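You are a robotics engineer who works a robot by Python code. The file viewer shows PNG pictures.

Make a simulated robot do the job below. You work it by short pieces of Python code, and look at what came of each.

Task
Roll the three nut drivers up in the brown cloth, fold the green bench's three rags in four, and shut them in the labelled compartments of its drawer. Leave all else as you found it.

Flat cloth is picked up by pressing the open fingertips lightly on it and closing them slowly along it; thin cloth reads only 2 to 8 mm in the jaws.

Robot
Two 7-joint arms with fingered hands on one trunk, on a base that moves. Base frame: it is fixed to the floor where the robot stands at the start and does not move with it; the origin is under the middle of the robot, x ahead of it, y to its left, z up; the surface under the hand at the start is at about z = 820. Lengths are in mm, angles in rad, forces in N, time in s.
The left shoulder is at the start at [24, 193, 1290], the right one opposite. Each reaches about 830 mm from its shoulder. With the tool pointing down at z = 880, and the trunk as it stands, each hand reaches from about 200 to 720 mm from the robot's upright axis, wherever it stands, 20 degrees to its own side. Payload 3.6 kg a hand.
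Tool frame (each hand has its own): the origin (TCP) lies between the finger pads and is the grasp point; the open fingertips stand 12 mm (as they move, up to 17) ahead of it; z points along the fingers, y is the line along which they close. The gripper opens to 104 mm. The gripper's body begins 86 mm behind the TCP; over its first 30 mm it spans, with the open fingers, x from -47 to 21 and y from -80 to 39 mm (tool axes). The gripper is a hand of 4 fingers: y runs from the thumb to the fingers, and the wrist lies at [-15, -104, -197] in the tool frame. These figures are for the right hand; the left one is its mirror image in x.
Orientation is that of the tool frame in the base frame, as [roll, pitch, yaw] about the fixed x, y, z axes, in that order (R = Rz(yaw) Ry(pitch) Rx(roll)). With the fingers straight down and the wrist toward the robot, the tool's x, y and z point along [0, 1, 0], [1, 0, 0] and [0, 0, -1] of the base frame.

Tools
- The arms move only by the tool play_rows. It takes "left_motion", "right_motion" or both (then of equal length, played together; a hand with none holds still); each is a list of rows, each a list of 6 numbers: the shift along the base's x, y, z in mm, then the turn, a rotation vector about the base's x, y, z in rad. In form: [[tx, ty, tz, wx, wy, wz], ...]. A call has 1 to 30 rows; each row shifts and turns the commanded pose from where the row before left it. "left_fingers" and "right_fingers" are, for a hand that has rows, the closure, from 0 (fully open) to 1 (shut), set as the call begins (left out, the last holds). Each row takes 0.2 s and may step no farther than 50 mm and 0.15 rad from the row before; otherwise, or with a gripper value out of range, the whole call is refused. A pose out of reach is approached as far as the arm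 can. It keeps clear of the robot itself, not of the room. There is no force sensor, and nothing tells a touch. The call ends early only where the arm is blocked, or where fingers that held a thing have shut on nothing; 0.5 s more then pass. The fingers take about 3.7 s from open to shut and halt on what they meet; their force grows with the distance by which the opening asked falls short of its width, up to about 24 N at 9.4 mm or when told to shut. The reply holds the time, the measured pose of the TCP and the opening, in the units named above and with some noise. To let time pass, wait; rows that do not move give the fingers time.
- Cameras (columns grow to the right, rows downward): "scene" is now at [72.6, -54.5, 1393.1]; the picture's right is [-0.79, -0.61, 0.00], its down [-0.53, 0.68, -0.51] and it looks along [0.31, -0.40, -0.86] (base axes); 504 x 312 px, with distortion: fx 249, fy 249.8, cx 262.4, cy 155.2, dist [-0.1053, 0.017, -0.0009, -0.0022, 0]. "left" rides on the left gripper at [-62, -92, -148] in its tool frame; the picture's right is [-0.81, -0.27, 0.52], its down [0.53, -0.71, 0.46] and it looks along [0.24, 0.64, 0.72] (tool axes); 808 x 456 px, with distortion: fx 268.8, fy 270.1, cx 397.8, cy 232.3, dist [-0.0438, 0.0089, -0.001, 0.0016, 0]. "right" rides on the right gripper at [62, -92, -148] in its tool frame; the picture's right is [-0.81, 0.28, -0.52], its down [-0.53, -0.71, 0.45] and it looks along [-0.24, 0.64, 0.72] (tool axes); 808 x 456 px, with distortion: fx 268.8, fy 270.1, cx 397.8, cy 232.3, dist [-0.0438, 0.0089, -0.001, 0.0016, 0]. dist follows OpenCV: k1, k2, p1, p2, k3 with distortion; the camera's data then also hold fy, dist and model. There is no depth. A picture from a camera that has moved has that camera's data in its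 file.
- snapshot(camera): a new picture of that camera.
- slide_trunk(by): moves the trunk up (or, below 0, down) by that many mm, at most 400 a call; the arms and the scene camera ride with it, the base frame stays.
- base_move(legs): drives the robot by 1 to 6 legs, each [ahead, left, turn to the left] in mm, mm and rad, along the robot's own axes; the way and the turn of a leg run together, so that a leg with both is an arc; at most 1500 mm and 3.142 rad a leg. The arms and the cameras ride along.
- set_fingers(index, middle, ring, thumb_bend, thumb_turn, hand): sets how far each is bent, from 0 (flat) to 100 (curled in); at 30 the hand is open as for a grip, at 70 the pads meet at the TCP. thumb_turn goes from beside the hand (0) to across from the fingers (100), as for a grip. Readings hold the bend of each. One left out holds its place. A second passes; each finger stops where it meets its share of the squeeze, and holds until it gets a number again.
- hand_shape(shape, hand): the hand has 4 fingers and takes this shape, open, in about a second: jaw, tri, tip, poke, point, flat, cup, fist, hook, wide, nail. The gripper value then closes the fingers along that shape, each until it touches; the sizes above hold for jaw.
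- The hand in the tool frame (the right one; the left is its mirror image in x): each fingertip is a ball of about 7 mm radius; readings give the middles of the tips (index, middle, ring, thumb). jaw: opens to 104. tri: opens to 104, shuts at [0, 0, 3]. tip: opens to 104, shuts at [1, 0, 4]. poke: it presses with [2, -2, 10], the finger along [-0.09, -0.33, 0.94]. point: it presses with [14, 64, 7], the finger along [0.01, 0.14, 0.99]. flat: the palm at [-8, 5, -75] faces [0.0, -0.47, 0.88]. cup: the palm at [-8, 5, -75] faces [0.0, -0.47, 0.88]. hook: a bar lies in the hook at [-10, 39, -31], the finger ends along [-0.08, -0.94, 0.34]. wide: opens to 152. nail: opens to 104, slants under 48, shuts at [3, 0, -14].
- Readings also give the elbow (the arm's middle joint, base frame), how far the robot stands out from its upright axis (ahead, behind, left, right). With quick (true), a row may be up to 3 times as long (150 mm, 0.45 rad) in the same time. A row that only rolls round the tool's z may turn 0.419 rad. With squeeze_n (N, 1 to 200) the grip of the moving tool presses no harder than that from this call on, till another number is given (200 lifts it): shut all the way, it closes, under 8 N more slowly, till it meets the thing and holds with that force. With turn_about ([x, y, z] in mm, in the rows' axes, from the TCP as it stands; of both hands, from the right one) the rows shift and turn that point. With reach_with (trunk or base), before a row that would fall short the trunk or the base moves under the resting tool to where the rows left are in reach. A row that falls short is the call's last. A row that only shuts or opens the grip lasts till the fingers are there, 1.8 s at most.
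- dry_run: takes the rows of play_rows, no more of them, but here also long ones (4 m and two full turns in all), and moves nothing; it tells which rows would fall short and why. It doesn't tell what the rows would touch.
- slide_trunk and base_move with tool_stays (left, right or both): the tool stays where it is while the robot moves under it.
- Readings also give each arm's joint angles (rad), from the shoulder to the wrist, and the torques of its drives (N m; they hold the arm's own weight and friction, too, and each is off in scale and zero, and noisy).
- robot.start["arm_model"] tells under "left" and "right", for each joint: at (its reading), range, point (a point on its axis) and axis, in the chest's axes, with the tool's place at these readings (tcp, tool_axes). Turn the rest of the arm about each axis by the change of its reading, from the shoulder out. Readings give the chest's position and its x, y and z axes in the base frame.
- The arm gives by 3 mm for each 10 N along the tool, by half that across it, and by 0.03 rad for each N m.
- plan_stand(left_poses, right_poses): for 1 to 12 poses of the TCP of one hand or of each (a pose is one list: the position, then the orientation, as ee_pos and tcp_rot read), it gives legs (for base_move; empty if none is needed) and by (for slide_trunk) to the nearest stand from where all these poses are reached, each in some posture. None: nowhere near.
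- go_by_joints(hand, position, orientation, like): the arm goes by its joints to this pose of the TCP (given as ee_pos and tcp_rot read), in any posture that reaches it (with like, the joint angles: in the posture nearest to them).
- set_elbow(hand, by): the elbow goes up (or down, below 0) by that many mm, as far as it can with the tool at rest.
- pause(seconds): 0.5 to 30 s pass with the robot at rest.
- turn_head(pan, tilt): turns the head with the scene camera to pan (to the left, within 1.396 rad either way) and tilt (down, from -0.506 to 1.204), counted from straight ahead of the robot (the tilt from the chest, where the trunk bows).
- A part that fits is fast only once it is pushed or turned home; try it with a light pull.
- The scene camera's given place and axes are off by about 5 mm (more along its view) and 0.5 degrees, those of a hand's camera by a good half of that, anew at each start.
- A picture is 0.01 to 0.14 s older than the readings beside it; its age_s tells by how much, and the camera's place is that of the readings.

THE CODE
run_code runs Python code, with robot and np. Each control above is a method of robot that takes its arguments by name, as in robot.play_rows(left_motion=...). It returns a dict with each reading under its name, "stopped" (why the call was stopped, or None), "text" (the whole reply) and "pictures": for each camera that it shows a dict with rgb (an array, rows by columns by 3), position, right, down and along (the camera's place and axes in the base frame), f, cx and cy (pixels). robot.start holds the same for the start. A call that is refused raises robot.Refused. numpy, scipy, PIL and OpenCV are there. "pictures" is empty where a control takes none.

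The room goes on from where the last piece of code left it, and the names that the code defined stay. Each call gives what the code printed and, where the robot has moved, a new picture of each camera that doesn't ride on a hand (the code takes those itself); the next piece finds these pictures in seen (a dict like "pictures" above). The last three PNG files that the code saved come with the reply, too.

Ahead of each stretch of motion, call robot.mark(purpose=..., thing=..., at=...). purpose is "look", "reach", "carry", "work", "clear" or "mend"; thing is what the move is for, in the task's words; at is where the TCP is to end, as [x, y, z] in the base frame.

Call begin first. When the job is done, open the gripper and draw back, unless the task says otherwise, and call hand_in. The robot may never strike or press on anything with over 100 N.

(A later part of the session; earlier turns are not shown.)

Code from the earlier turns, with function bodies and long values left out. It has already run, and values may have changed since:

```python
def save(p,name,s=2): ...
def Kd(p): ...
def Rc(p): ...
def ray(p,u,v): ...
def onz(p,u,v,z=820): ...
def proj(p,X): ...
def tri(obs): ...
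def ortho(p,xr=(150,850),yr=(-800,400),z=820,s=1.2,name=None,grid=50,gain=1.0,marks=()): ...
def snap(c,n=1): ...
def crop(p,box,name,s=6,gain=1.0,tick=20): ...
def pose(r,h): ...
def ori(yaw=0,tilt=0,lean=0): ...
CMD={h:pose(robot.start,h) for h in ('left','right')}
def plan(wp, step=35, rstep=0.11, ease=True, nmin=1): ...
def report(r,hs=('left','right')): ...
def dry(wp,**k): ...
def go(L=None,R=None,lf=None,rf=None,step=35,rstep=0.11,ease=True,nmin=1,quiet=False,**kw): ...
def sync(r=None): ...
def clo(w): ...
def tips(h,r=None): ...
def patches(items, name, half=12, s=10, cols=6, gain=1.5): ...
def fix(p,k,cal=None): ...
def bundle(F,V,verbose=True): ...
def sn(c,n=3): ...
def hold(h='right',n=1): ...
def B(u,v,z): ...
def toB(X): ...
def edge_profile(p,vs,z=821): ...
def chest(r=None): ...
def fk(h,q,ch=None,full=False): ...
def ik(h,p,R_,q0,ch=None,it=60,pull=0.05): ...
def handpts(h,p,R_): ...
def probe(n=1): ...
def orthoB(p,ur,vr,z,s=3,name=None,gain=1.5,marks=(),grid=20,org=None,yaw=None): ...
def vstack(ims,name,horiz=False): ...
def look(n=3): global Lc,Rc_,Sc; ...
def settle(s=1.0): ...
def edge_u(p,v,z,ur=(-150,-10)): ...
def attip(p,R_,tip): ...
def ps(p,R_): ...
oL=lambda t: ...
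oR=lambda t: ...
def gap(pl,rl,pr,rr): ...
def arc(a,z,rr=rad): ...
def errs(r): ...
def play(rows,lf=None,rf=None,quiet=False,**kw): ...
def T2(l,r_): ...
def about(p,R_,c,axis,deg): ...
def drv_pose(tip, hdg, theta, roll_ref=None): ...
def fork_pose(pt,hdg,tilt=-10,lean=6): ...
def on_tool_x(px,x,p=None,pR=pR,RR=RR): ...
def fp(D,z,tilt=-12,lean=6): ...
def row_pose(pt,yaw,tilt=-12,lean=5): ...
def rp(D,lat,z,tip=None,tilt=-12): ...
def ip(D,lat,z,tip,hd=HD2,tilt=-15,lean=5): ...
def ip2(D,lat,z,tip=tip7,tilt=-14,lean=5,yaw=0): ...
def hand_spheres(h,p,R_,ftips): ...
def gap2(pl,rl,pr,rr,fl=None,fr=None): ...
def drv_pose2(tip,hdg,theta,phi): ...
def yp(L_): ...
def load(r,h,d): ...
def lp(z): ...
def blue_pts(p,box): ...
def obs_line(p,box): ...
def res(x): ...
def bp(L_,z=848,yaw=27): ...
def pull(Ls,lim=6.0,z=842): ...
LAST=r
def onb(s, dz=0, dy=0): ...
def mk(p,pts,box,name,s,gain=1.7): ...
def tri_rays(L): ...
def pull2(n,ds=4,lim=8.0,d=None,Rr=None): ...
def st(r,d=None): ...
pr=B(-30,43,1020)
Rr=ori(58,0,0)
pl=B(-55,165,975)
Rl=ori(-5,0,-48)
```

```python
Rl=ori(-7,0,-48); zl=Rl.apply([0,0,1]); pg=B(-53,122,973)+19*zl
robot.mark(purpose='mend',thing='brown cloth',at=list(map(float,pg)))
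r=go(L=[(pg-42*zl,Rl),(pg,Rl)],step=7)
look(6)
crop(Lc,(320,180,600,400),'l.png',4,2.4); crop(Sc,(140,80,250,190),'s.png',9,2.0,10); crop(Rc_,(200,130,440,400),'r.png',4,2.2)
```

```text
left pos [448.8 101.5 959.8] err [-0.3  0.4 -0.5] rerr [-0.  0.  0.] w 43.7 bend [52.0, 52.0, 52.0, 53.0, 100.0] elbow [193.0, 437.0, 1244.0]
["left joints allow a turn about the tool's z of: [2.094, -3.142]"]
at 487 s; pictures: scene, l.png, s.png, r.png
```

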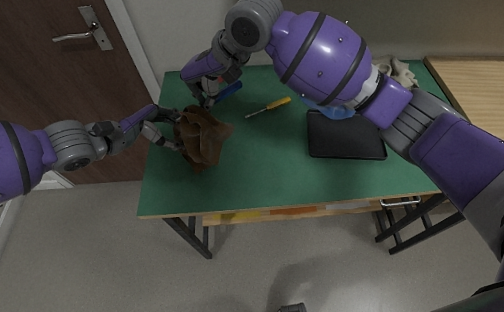

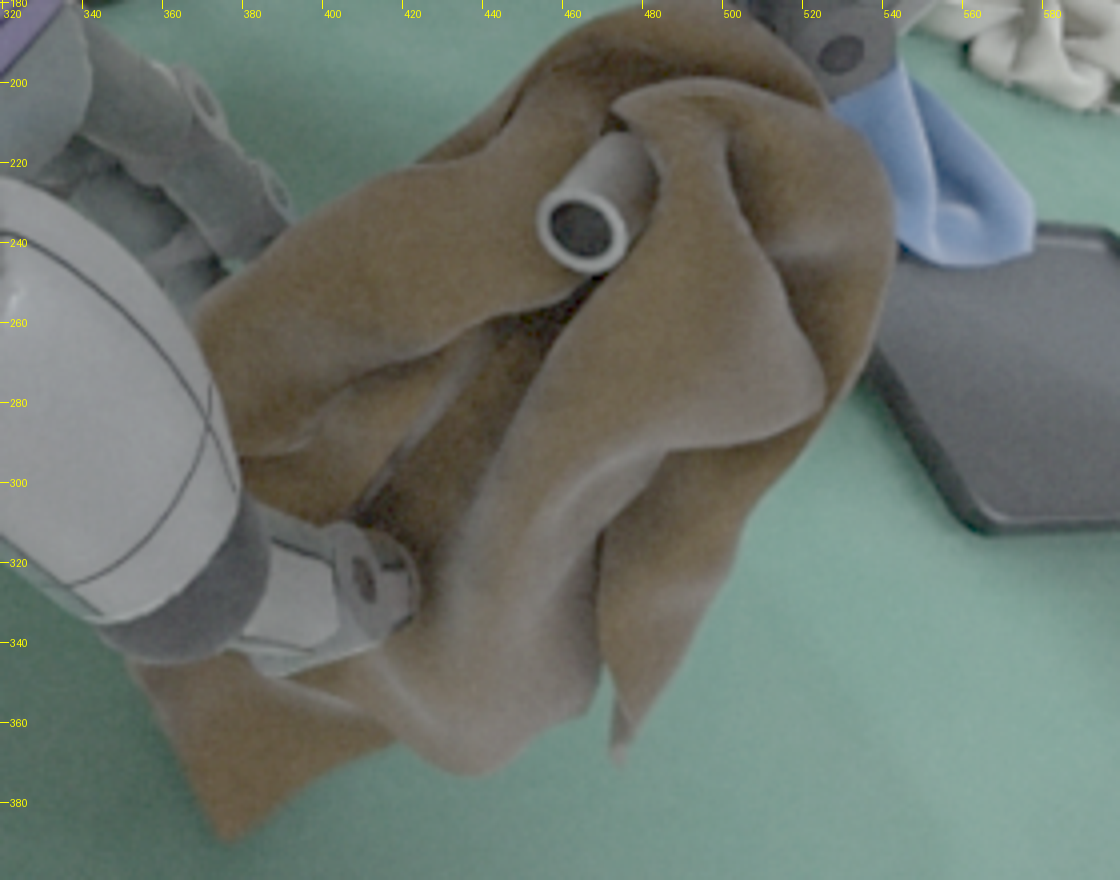

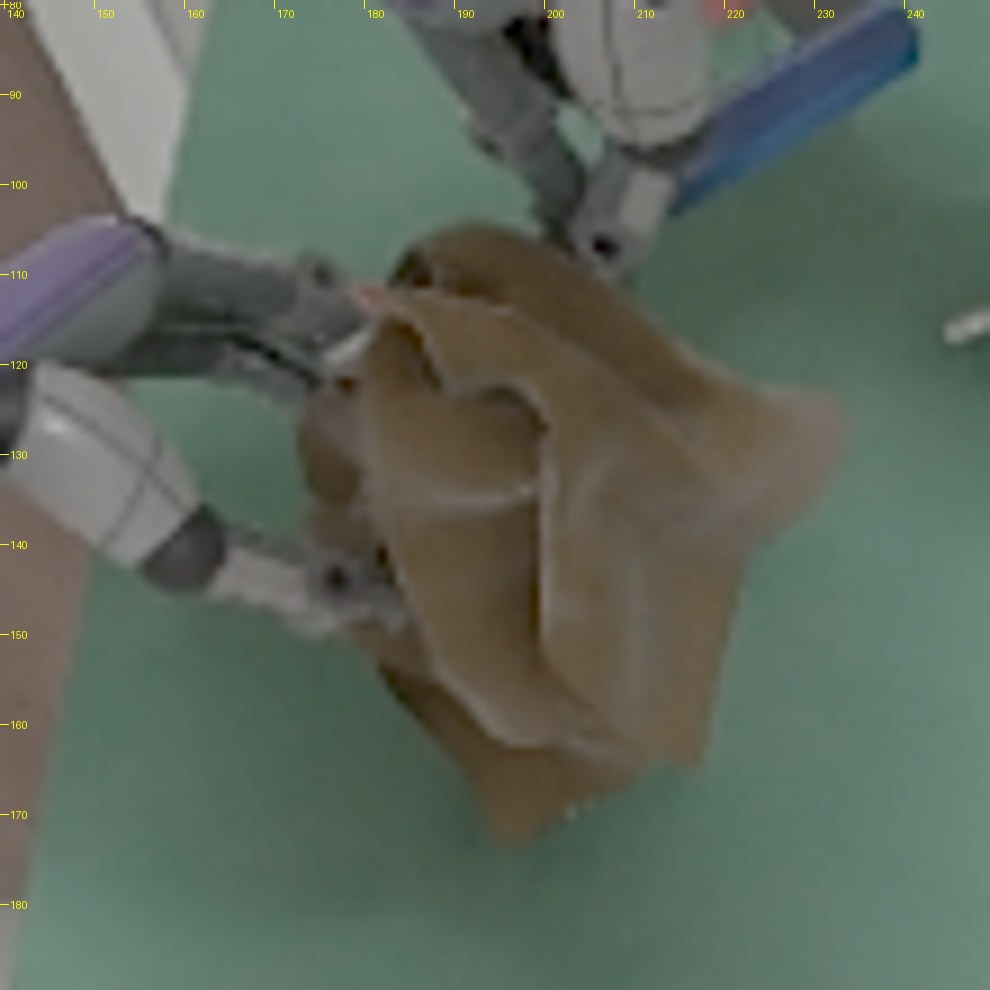

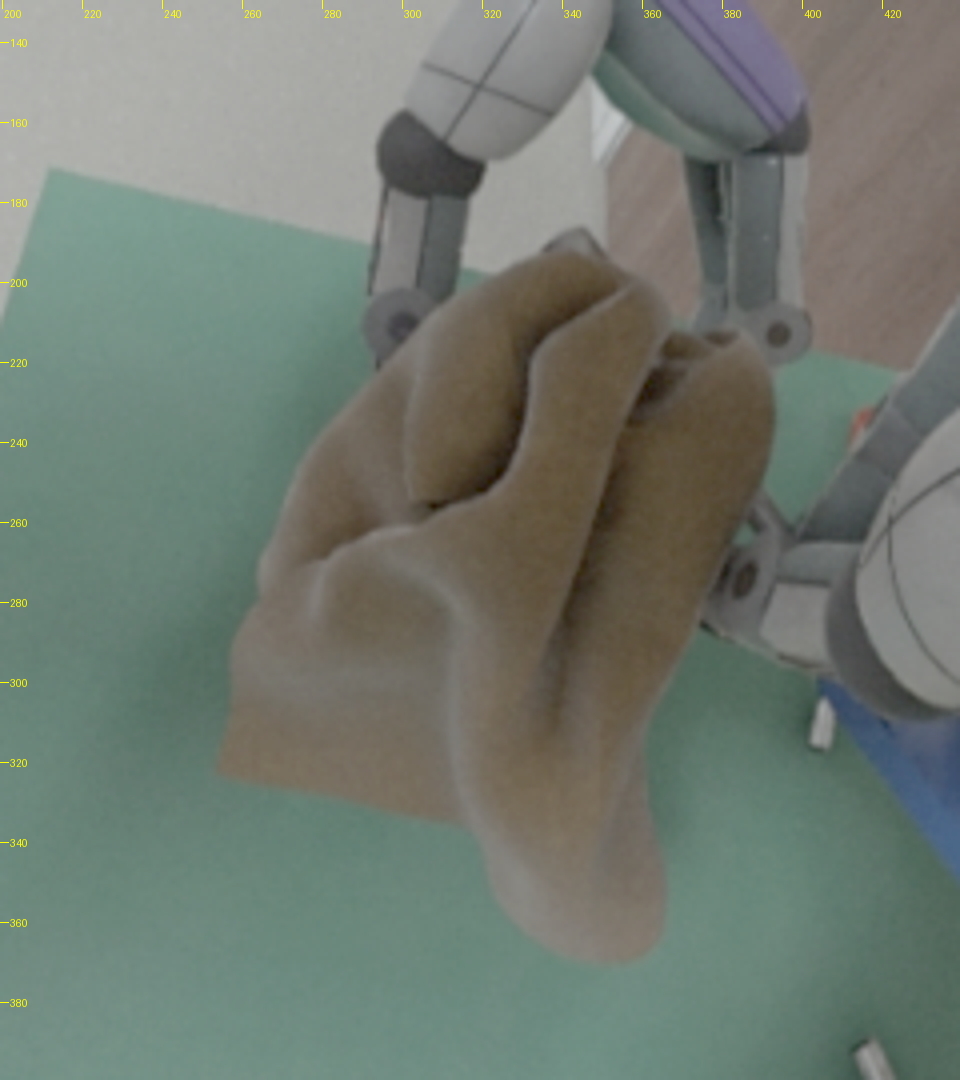

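```python
r=play(hold('left',1),lf=1.0,squeeze_n=24); r=play(hold('left',3)); print(r['left_fingertips'])
Pp=B(-53,70,1028); v0=CMD['left'][0]-Pp; print(np.linalg.norm(v0))
def hd(h,el=0): 
    h=np.radians(h); el=np.radians(el); return np.array([np.cos(h)*np.cos(el),np.sin(h)*np.cos(el),np.sin(el)])
w1=(Pp+74*hd(72,-38),ori(-18,0,-28)); w2=(Pp+72*hd(42,-14),ori(-48,-4,-5))
for w in (w1,w2): print(gap2(*w,*CMD['right']))
robot.mark(purpose='mend',thing='brown cloth',at=list(map(float,w2[0])))
if min(gap2(*w,*CMD['right'])[0] for w in (w1,w2))>8:
    r=go(L=[w1,w2],step=7,rstep=0.07)
look(6)
crop(Lc,(320,150,620,400),'l.png',4,2.4); crop(Sc,(140,60,260,190),'s.png',8,2.0,10); crop(Rc_,(220,130,480,400),'r.png',4,2.2)
```

```text
left pos [448.7 101.7 960. ] err [-0.4  0.6 -0.3] rerr [-0.1 -0.   0. ] w 0.0 bend [67.0, 71.0, 72.0, 70.0, 100.0] elbow [193.0, 437.0, 1244.0]
["left joints allow a turn about the tool's z of: [2.094, -3.142]"]
left pos [448.8 101.5 960. ] err [-0.3  0.4 -0.3] rerr [-0.   0.  -0.1] w 0.0 bend [67.0, 71.0, 72.0, 70.0, 100.0] elbow [193.0, 437.0, 1244.0]
["left joints allow a turn about the tool's z of: [2.094, -3.142]"]
[[-6.6, 5.8, 4.7], [11.9, 3.2, 5.0], [28.5, -0.6, -0.6], [1.1, -6.9, 4.0]]
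77.58897422542185
(np.float64(58.1), 2, 7)
(np.float64(20.8), 15, 9)
left pos [ 495.6  111.2 1010.5] err [-0.5  0.9 -0.1] rerr [-0.   0.3  0.1] w 0.0 bend [67.0, 71.0, 72.0, 70.0, 100.0] elbow [240.0, 397.0, 1308.0]
["left joints allow a turn about the tool's z of: [1.745, 0.0]"]
at 495 s; pictures: scene, l.png, s.png, r.png
```

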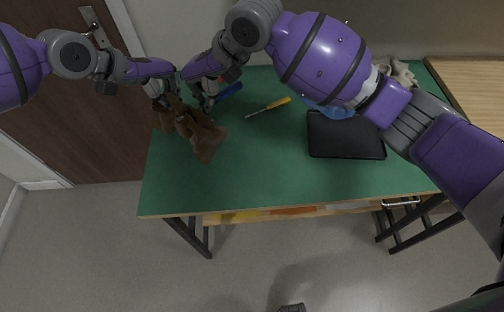

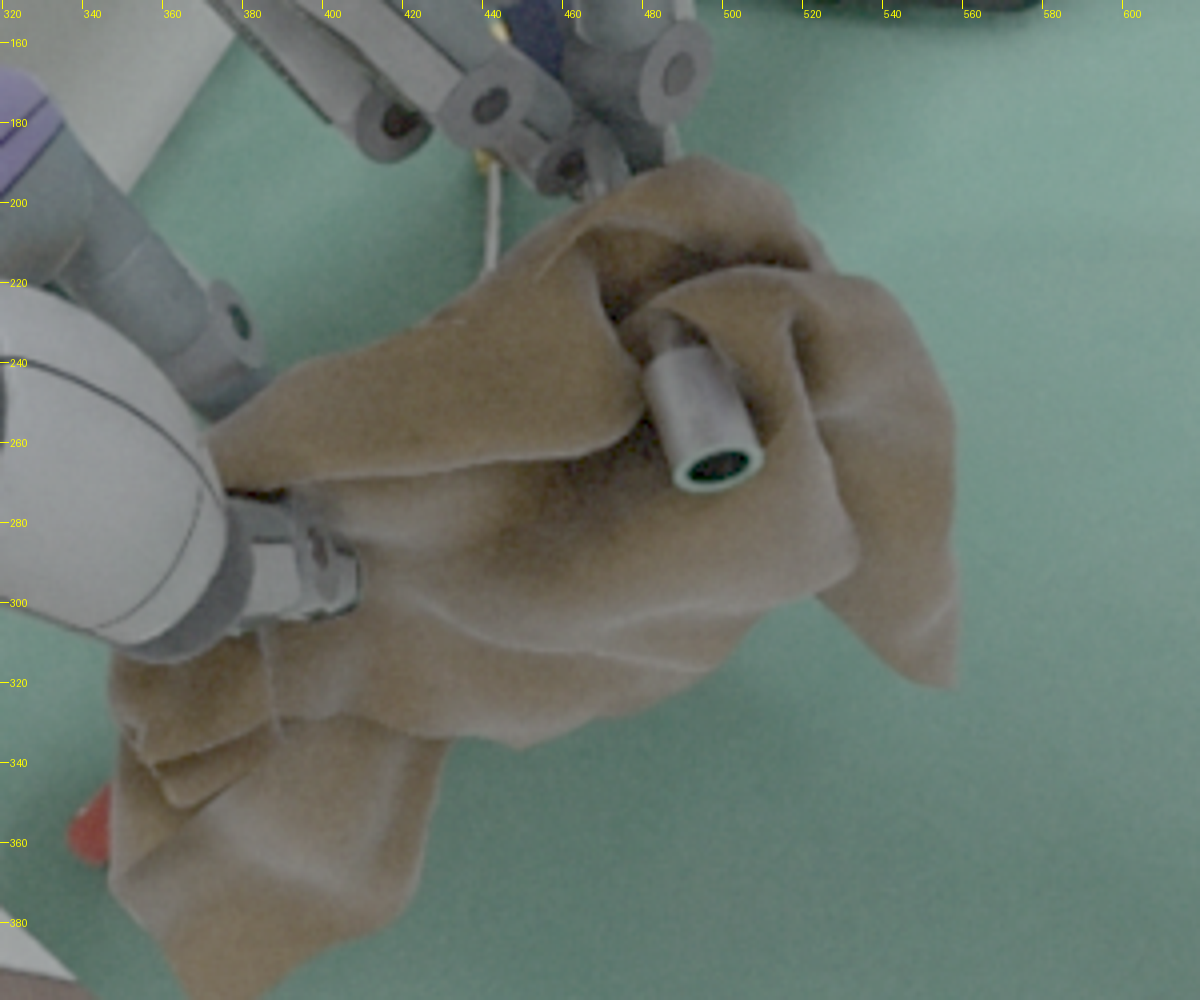

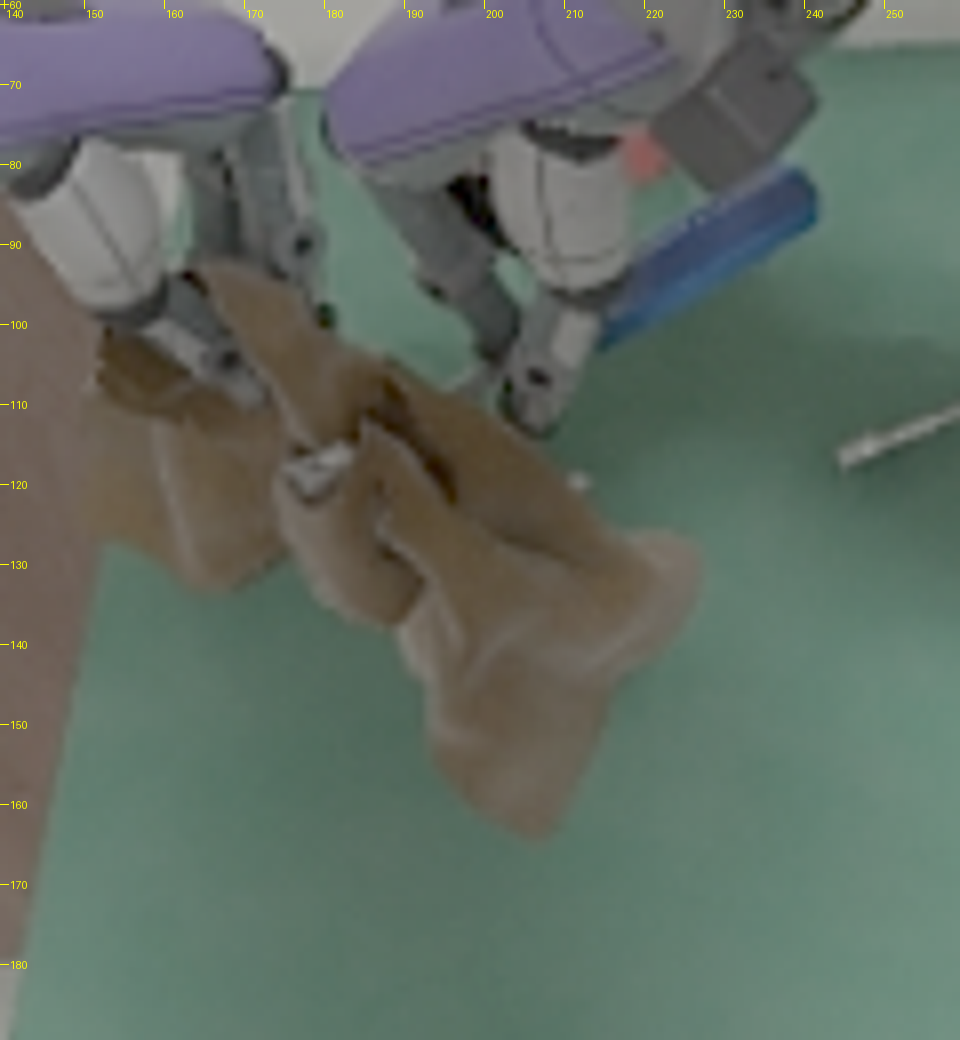

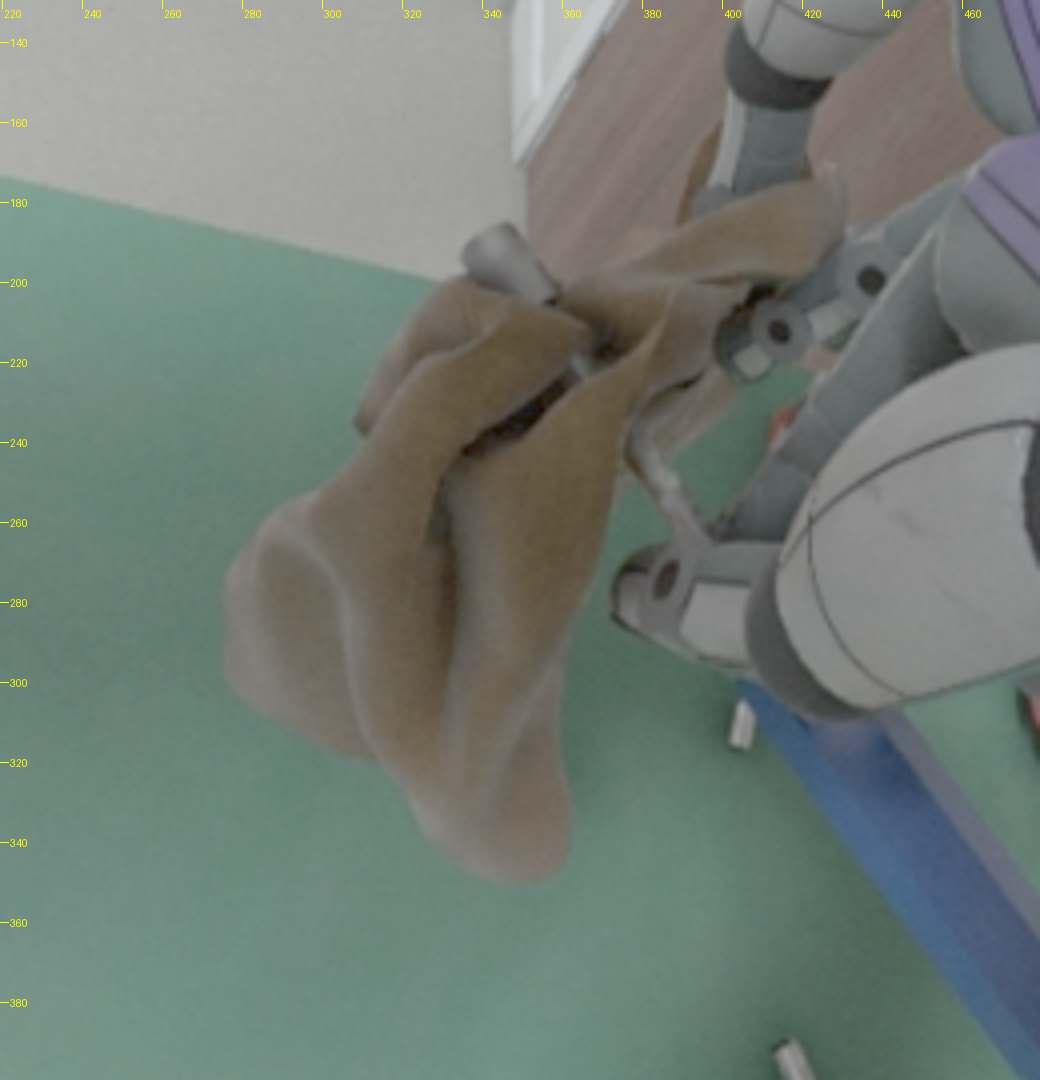

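```python
look(14)
crop(Lc,(440,180,550,290),'l.png',11,2.6,10); crop(Rc_,(315,175,415,275),'r.png',12,2.6,10); crop(Sc,(165,95,215,145),'s.png',20,2.3,10)
```

```text
at 495 s; pictures: l.png, r.png, s.png
```

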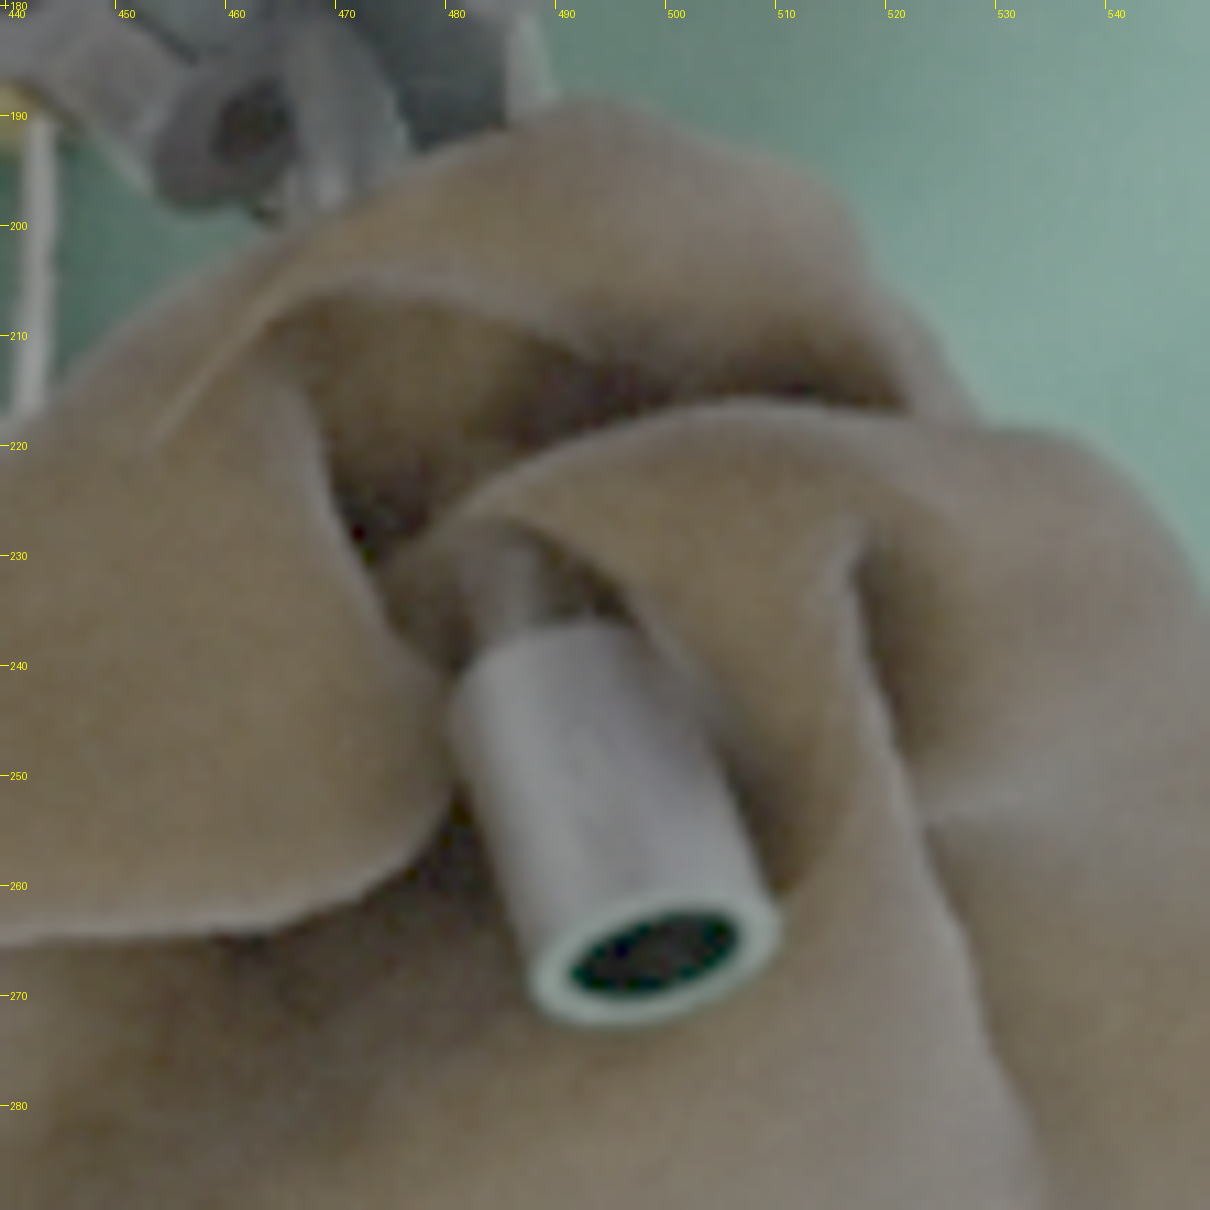

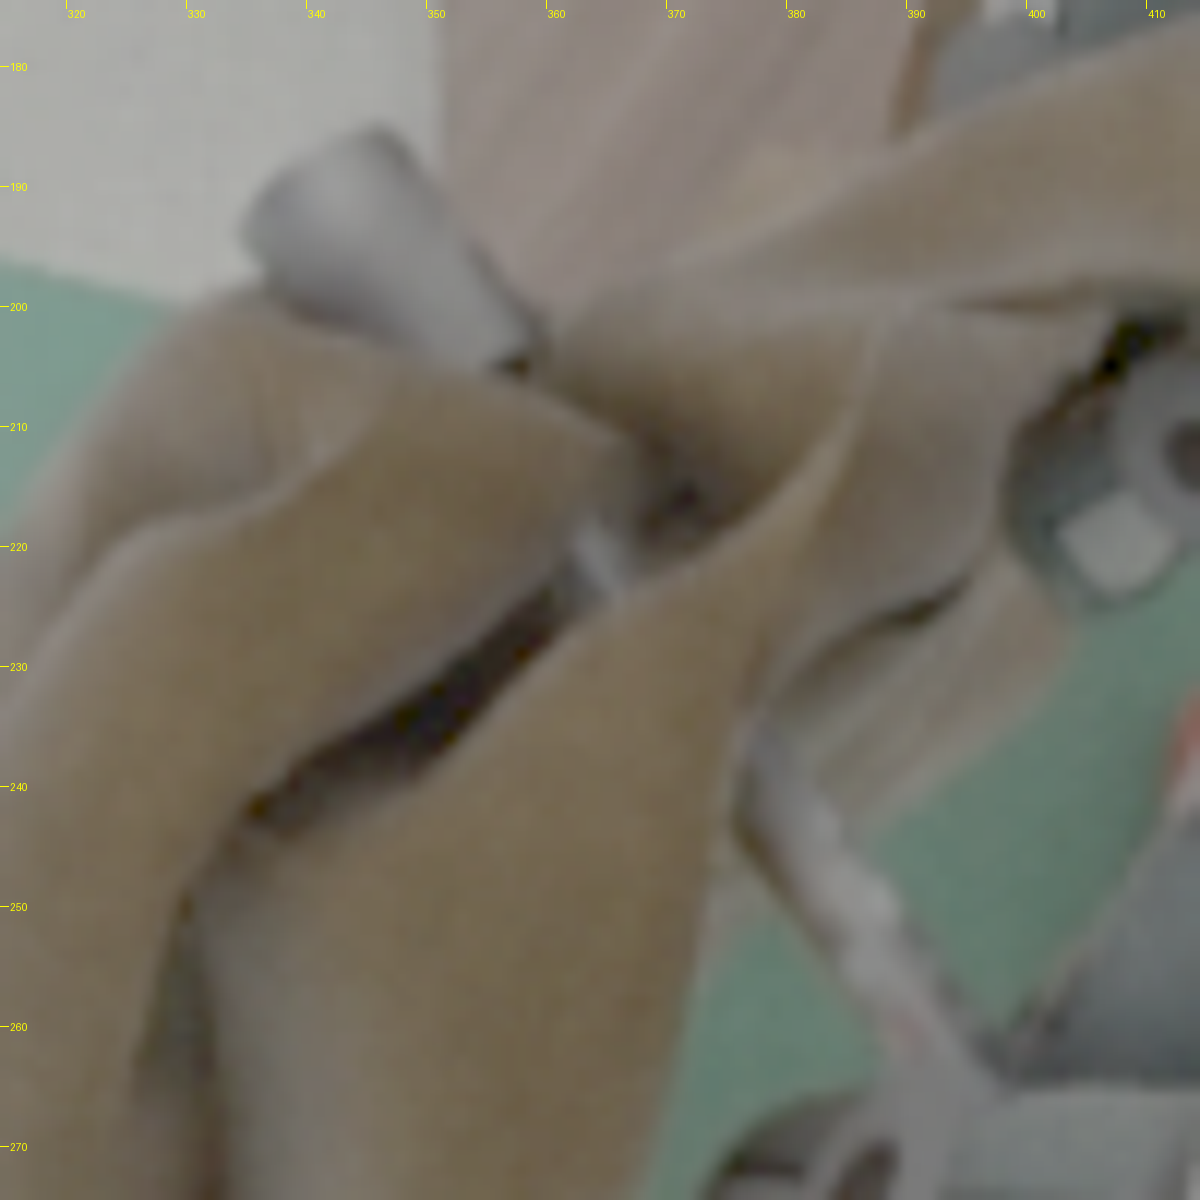

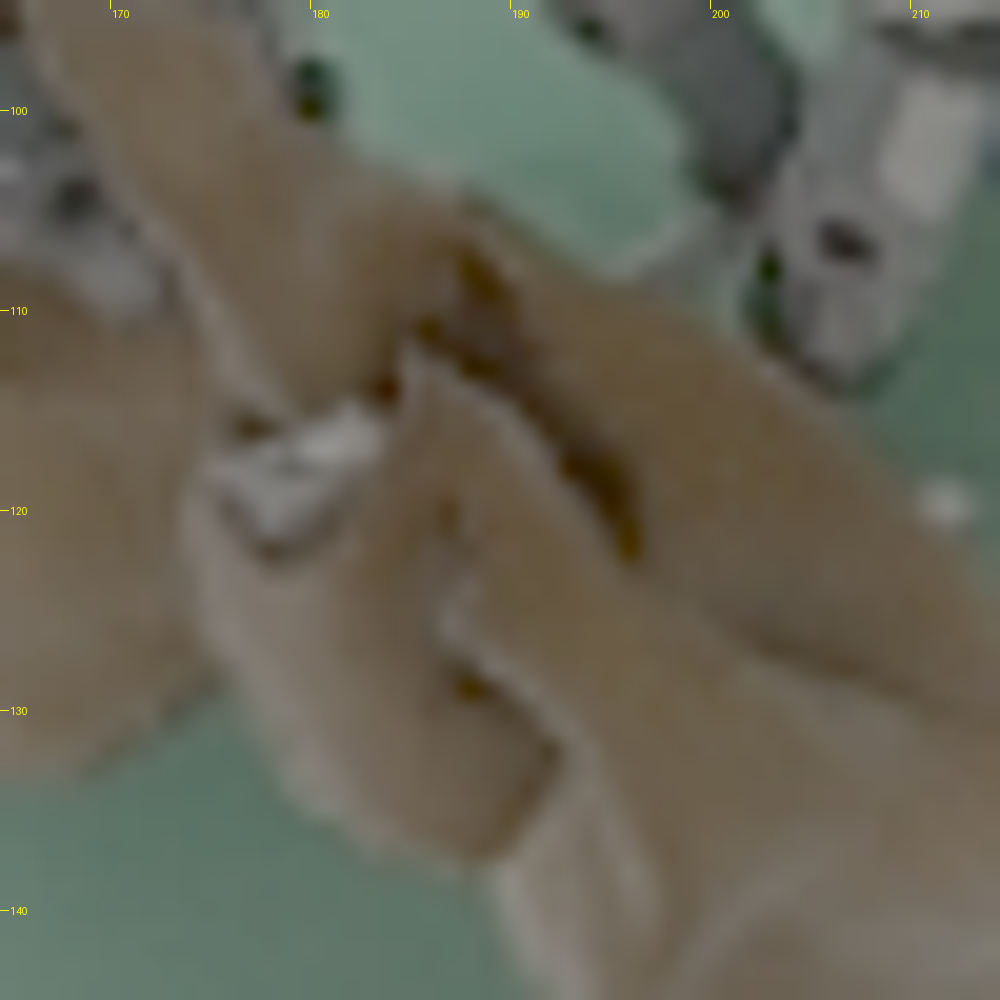

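```python
pR,RR=pose(LAST,'right')
tipX,e=tri([(Lc,498.5,266),(Rc_,341,190)]); print('tip',toB(tipX).round(1),e,RR.inv().apply(tipX-pR).round(1))
for nm,l,r2 in [('crest2',(481,225),(365,212)),('crest1',(464,209),(387,202)),('shaft',(470,197),(386,250))]:
    X,e=T2(l,r2); print(nm,toB(X).round(1),e,RR.inv().apply(X-pR).round(1),round(np.linalg.norm(X-tipX),1))
ftO=np.array([[0.1,38,3.5],[-8.6,-3.7,-47.3],[-25.2,-7.1,-54.7],[0.1,-38,2.6]])
Pb=B(-53,70,838); rod=hd(125)
for yl,tl,ll in [(-48,-4,-5),(-48,-12,-12),(-35,-10,-10),(-60,-10,-15)]:
    pl=Pb+72*hd(42); pl[2]=836
    out=[]
    for yr,tr,lr in [(102,0,0),(102,-10,0),(102,-15,8),(102,-10,15)]:
        Rr=ori(yr,tr,lr); idx=Pb-24*rod+10*hd(35); idx[2]=829
        pr=idx-Rr.apply(ftO[0]); 
        wr=pr+Rr.apply([-15,-104,-197])
        out.append((gap2(pl,ori(yl,tl,ll),pr,Rr,None,ftO),round(np.linalg.norm(wr-np.array([0,-193,1290])))))
    wl=pl+ori(yl,tl,ll).apply([15,-104,-197])
    print((yl,tl,ll),round(np.linalg.norm(wl-np.array([0,193,1290]))),out)
```

```text
tip [ -77.2   98.6 1032.4] [0.0, 0.0] [ 67.   30.5 -11.3]
crest2 [ -62.4   80.9 1038.4] [0.3, 0.3] [ 46.2  20.6 -17.3] 23.8
crest1 [ -55.3   81.4 1052.5] [1.1, 1.1] [ 39.9  24.1 -31.4] 34.3
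shaft [ -44.9   59.2 1032.5] [0.6, 0.6] [ 21.3   8.2 -11.5] 50.9
(-48, -4, -5) 518 [((np.float64(26.6), 15, 23), 583), ((np.float64(39.2), 2, 12), 597), ((np.float64(39.8), 1, 12), 632), ((np.float64(35.4), 1, 12), 647)]
(-48, -12, -12) 534 [((np.float64(37.3), 1, 12), 583), ((np.float64(42.8), 1, 12), 597), ((np.float64(42.6), 1, 12), 632), ((np.float64(38.4), 1, 12), 647)]
(-35, -10, -10) 504 [((np.float64(38.6), 1, 12), 583), ((np.float64(43.9), 1, 12), 597), ((np.float64(43.5), 1, 12), 632), ((np.float64(39.1), 1, 12), 647)]
(-60, -10, -15) 570 [((np.float64(36.2), 1, 12), 583), ((np.float64(41.7), 1, 12), 597), ((np.float64(41.6), 1, 1), 632), ((np.float64(37.5), 1, 12), 647)]
at 495 s; pictures: none, as the robot has not moved
```

```python
pl0,Rl0=CMD['left']; pr0,Rr0=CMD['right']; Rl=ori(-45,-6,-6)
def off(p,d,z): q=p+d*hd(40); q[2]=z; return q
Lw=[(off(pl0,-45,935),Rl0),(off(pl0,-30,880),Rl),(off(pl0,2,846),Rl)]
Rw=[(off(pr0,-45,935),Rr0),(off(pr0,-30,872),Rr0),(off(pr0,0,836),Rr0)]
print([gap2(*a,*b) for a,b in zip(Lw,Rw)])
robot.mark(purpose='mend',thing='blue nut driver',at=list(map(float,Rw[-1][0])))
r=go(L=Lw,R=Rw,step=14)
look(6)
crop(Lc,(320,130,620,400),'l.png',4,2.2); crop(Sc,(150,90,290,210),'s.png',7,1.8,10); crop(Rc_,(220,130,520,420),'r.png',4,2.2)
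```

```text
[(np.float64(21.4), 4, 9), (np.float64(25.9), 4, 9), (np.float64(27.6), 1, 7)]
left pos [496.8 112.  846.6] err [-0.9  0.4  0.6] rerr [-0.2  0.1  0.3] w 0.0 bend [67.0, 71.0, 72.0, 70.0, 100.0] elbow [241.0, 369.0, 1190.0]
right pos [464.6  34.5 837.2] err [1.  0.6 1.2] rerr [ 0.2 -0.1  0.2] w 0.0 bend [72.0, 100.0, 100.0, 70.0, 97.0] elbow [211.0, -259.0, 1066.0]
["left joints allow a turn about the tool's z of: [0.0, 0.0]", "right joints allow a turn about the tool's z of: [2.094, -1.047]"]
at 499 s; pictures: scene, l.png, s.png, r.png
```

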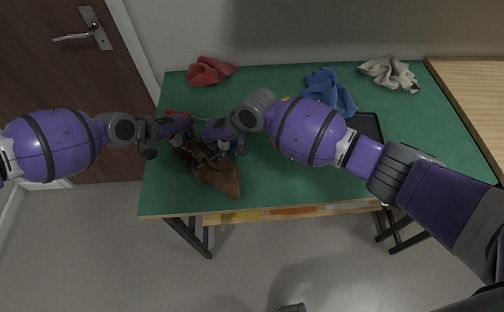

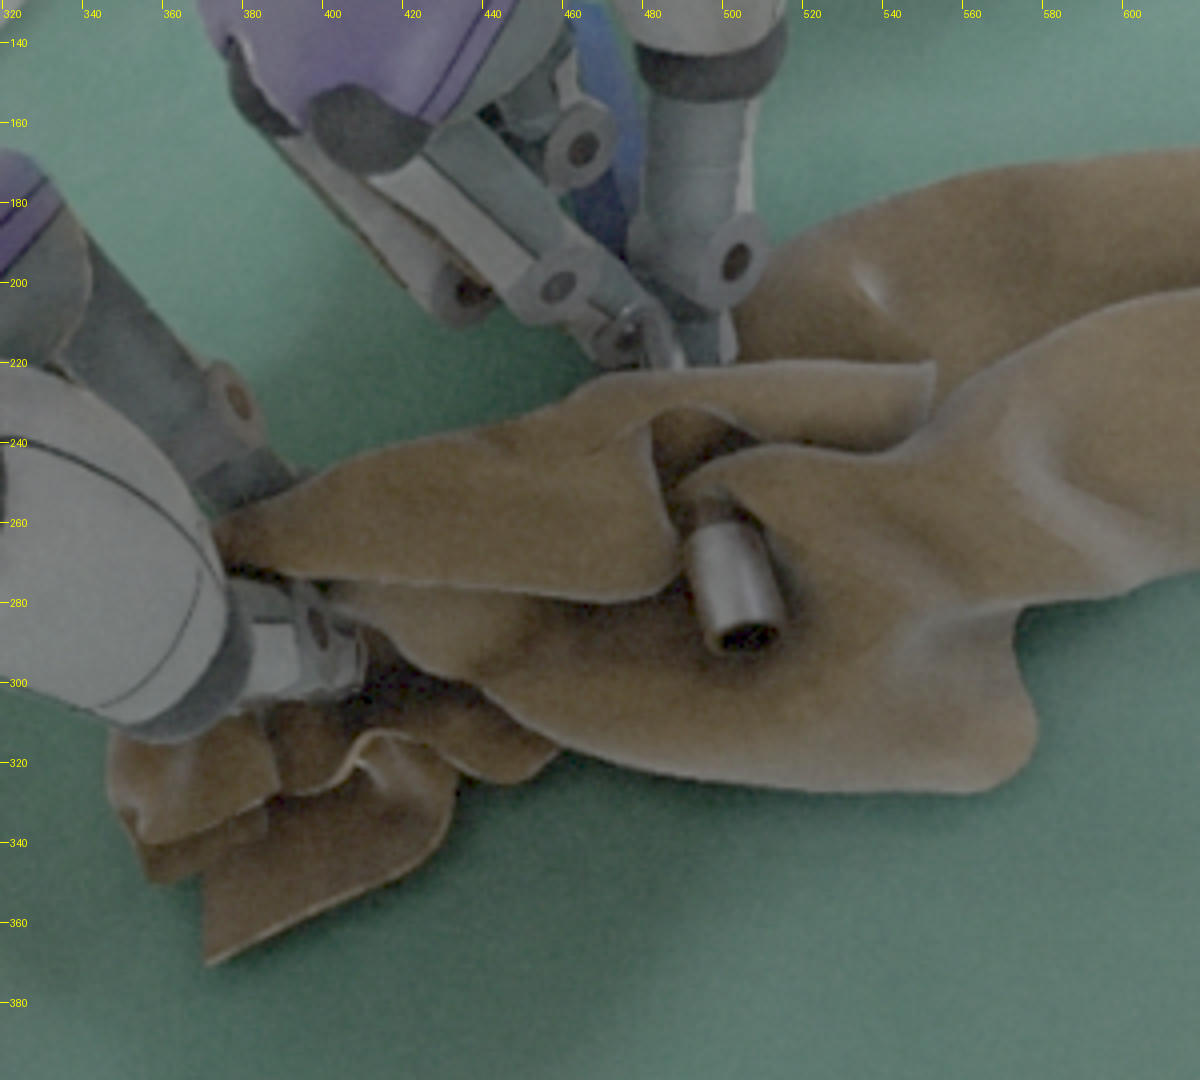

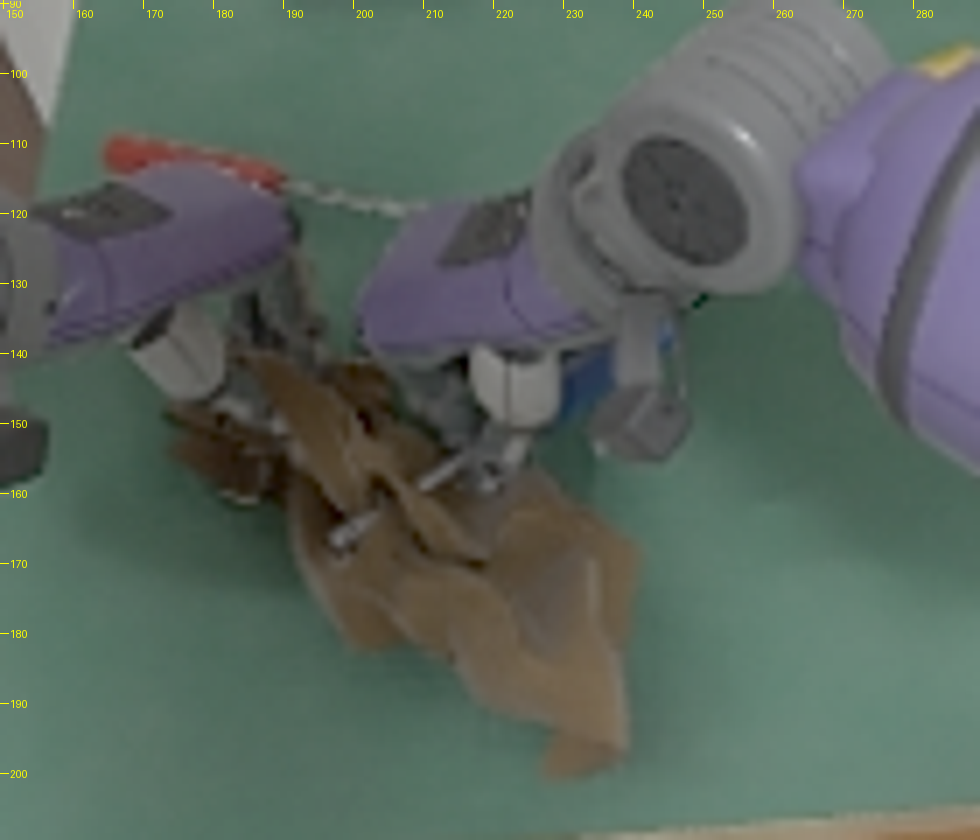

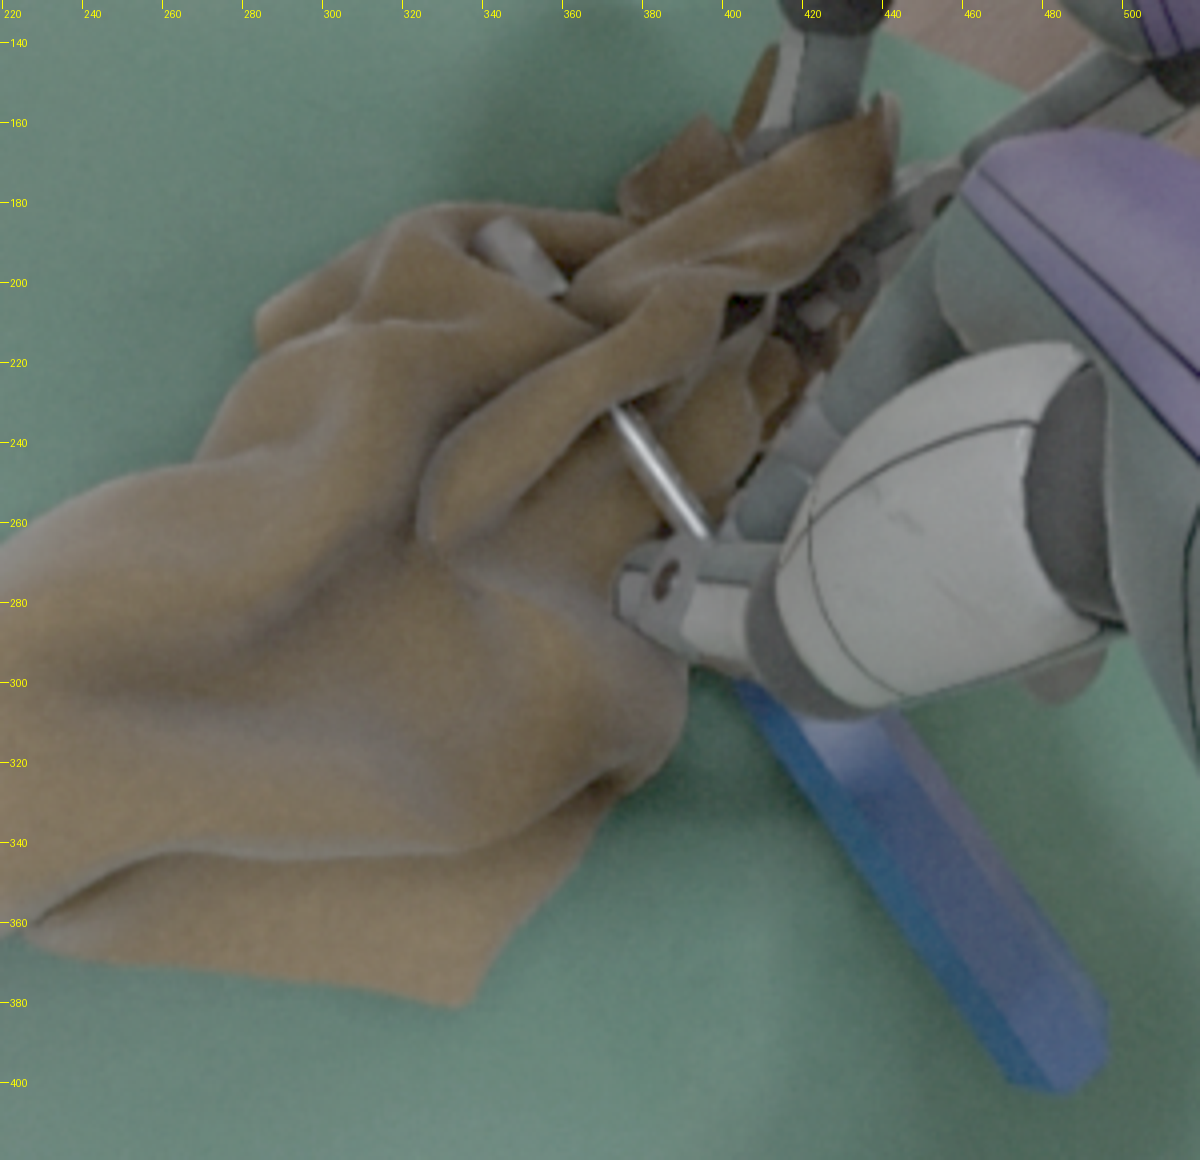

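```python
for nm,l,r2 in [('tip',(505,288),(344,188)),('lobe right end',(577,318),(284,210)),('lobe mid',(530,327),(318,184))]:
    X,e=T2(l,r2); print(nm,toB(X).round(1),e)
for px in [(460,315),(490,322),(520,327),(560,327)]:
    print(px,toB(onz(Lc,px[0],px[1],835)).round())
pl=B(-92,120,880); Rl=ori(-4,-4,-6)
ftJ=np.array([[-6,39,4],[11,39,4],[28,40,0],[0,-40,2]])
print(gap2(pl,Rl,*CMD['right'],ftJ),gap2(B(-92,120,833),Rl,*CMD['right'],ftJ))
robot.mark(purpose='mend',thing='brown cloth',at=list(map(float,pl)))
r=play(hold('left',1),lf=clo(30),quiet=True)
p0=CMD['left'][0]
r=go(L=[(p0+np.array([0,4,38]),CMD['left'][1]),(B(-45,135,892),ori(-25,-5,-6)),(pl,Rl)],lf=clo(64),step=12,rstep=0.09)
look(6)
crop(Lc,(320,130,620,400),'l.png',4,2.2); crop(Sc,(150,90,290,210),'s.png',7,1.8,10); crop(Rc_,(220,130,520,420),'r.png',4,2.2)
```

```text
tip [-76.3  99.7 850.5] [0.3, 0.3]
lobe right end [-108.5   90.9  822.4] [0.3, 0.3]
lobe mid [-91.  109.7 835.5] [1.1, 1.1]
(460, 315) [-55. 121. 835.]
(490, 322) [-72. 116. 835.]
(520, 327) [-88. 112. 835.]
(560, 327) [-105.  103.  835.]
(np.float64(32.8), 2, 15) (np.float64(43.6), 15, 15)
left pos [411.9 118.3 880.7] err [0.  0.2 0.7] rerr [-0.2 -0.1  0.3] w 64.1 bend [45.0, 45.0, 46.0, 45.0, 99.0] elbow [176.0, 412.0, 1149.0]
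["left joints allow a turn about the tool's z of: [1.047, -1.92]"]
at 503 s; pictures: scene, l.png, s.png, r.png
```

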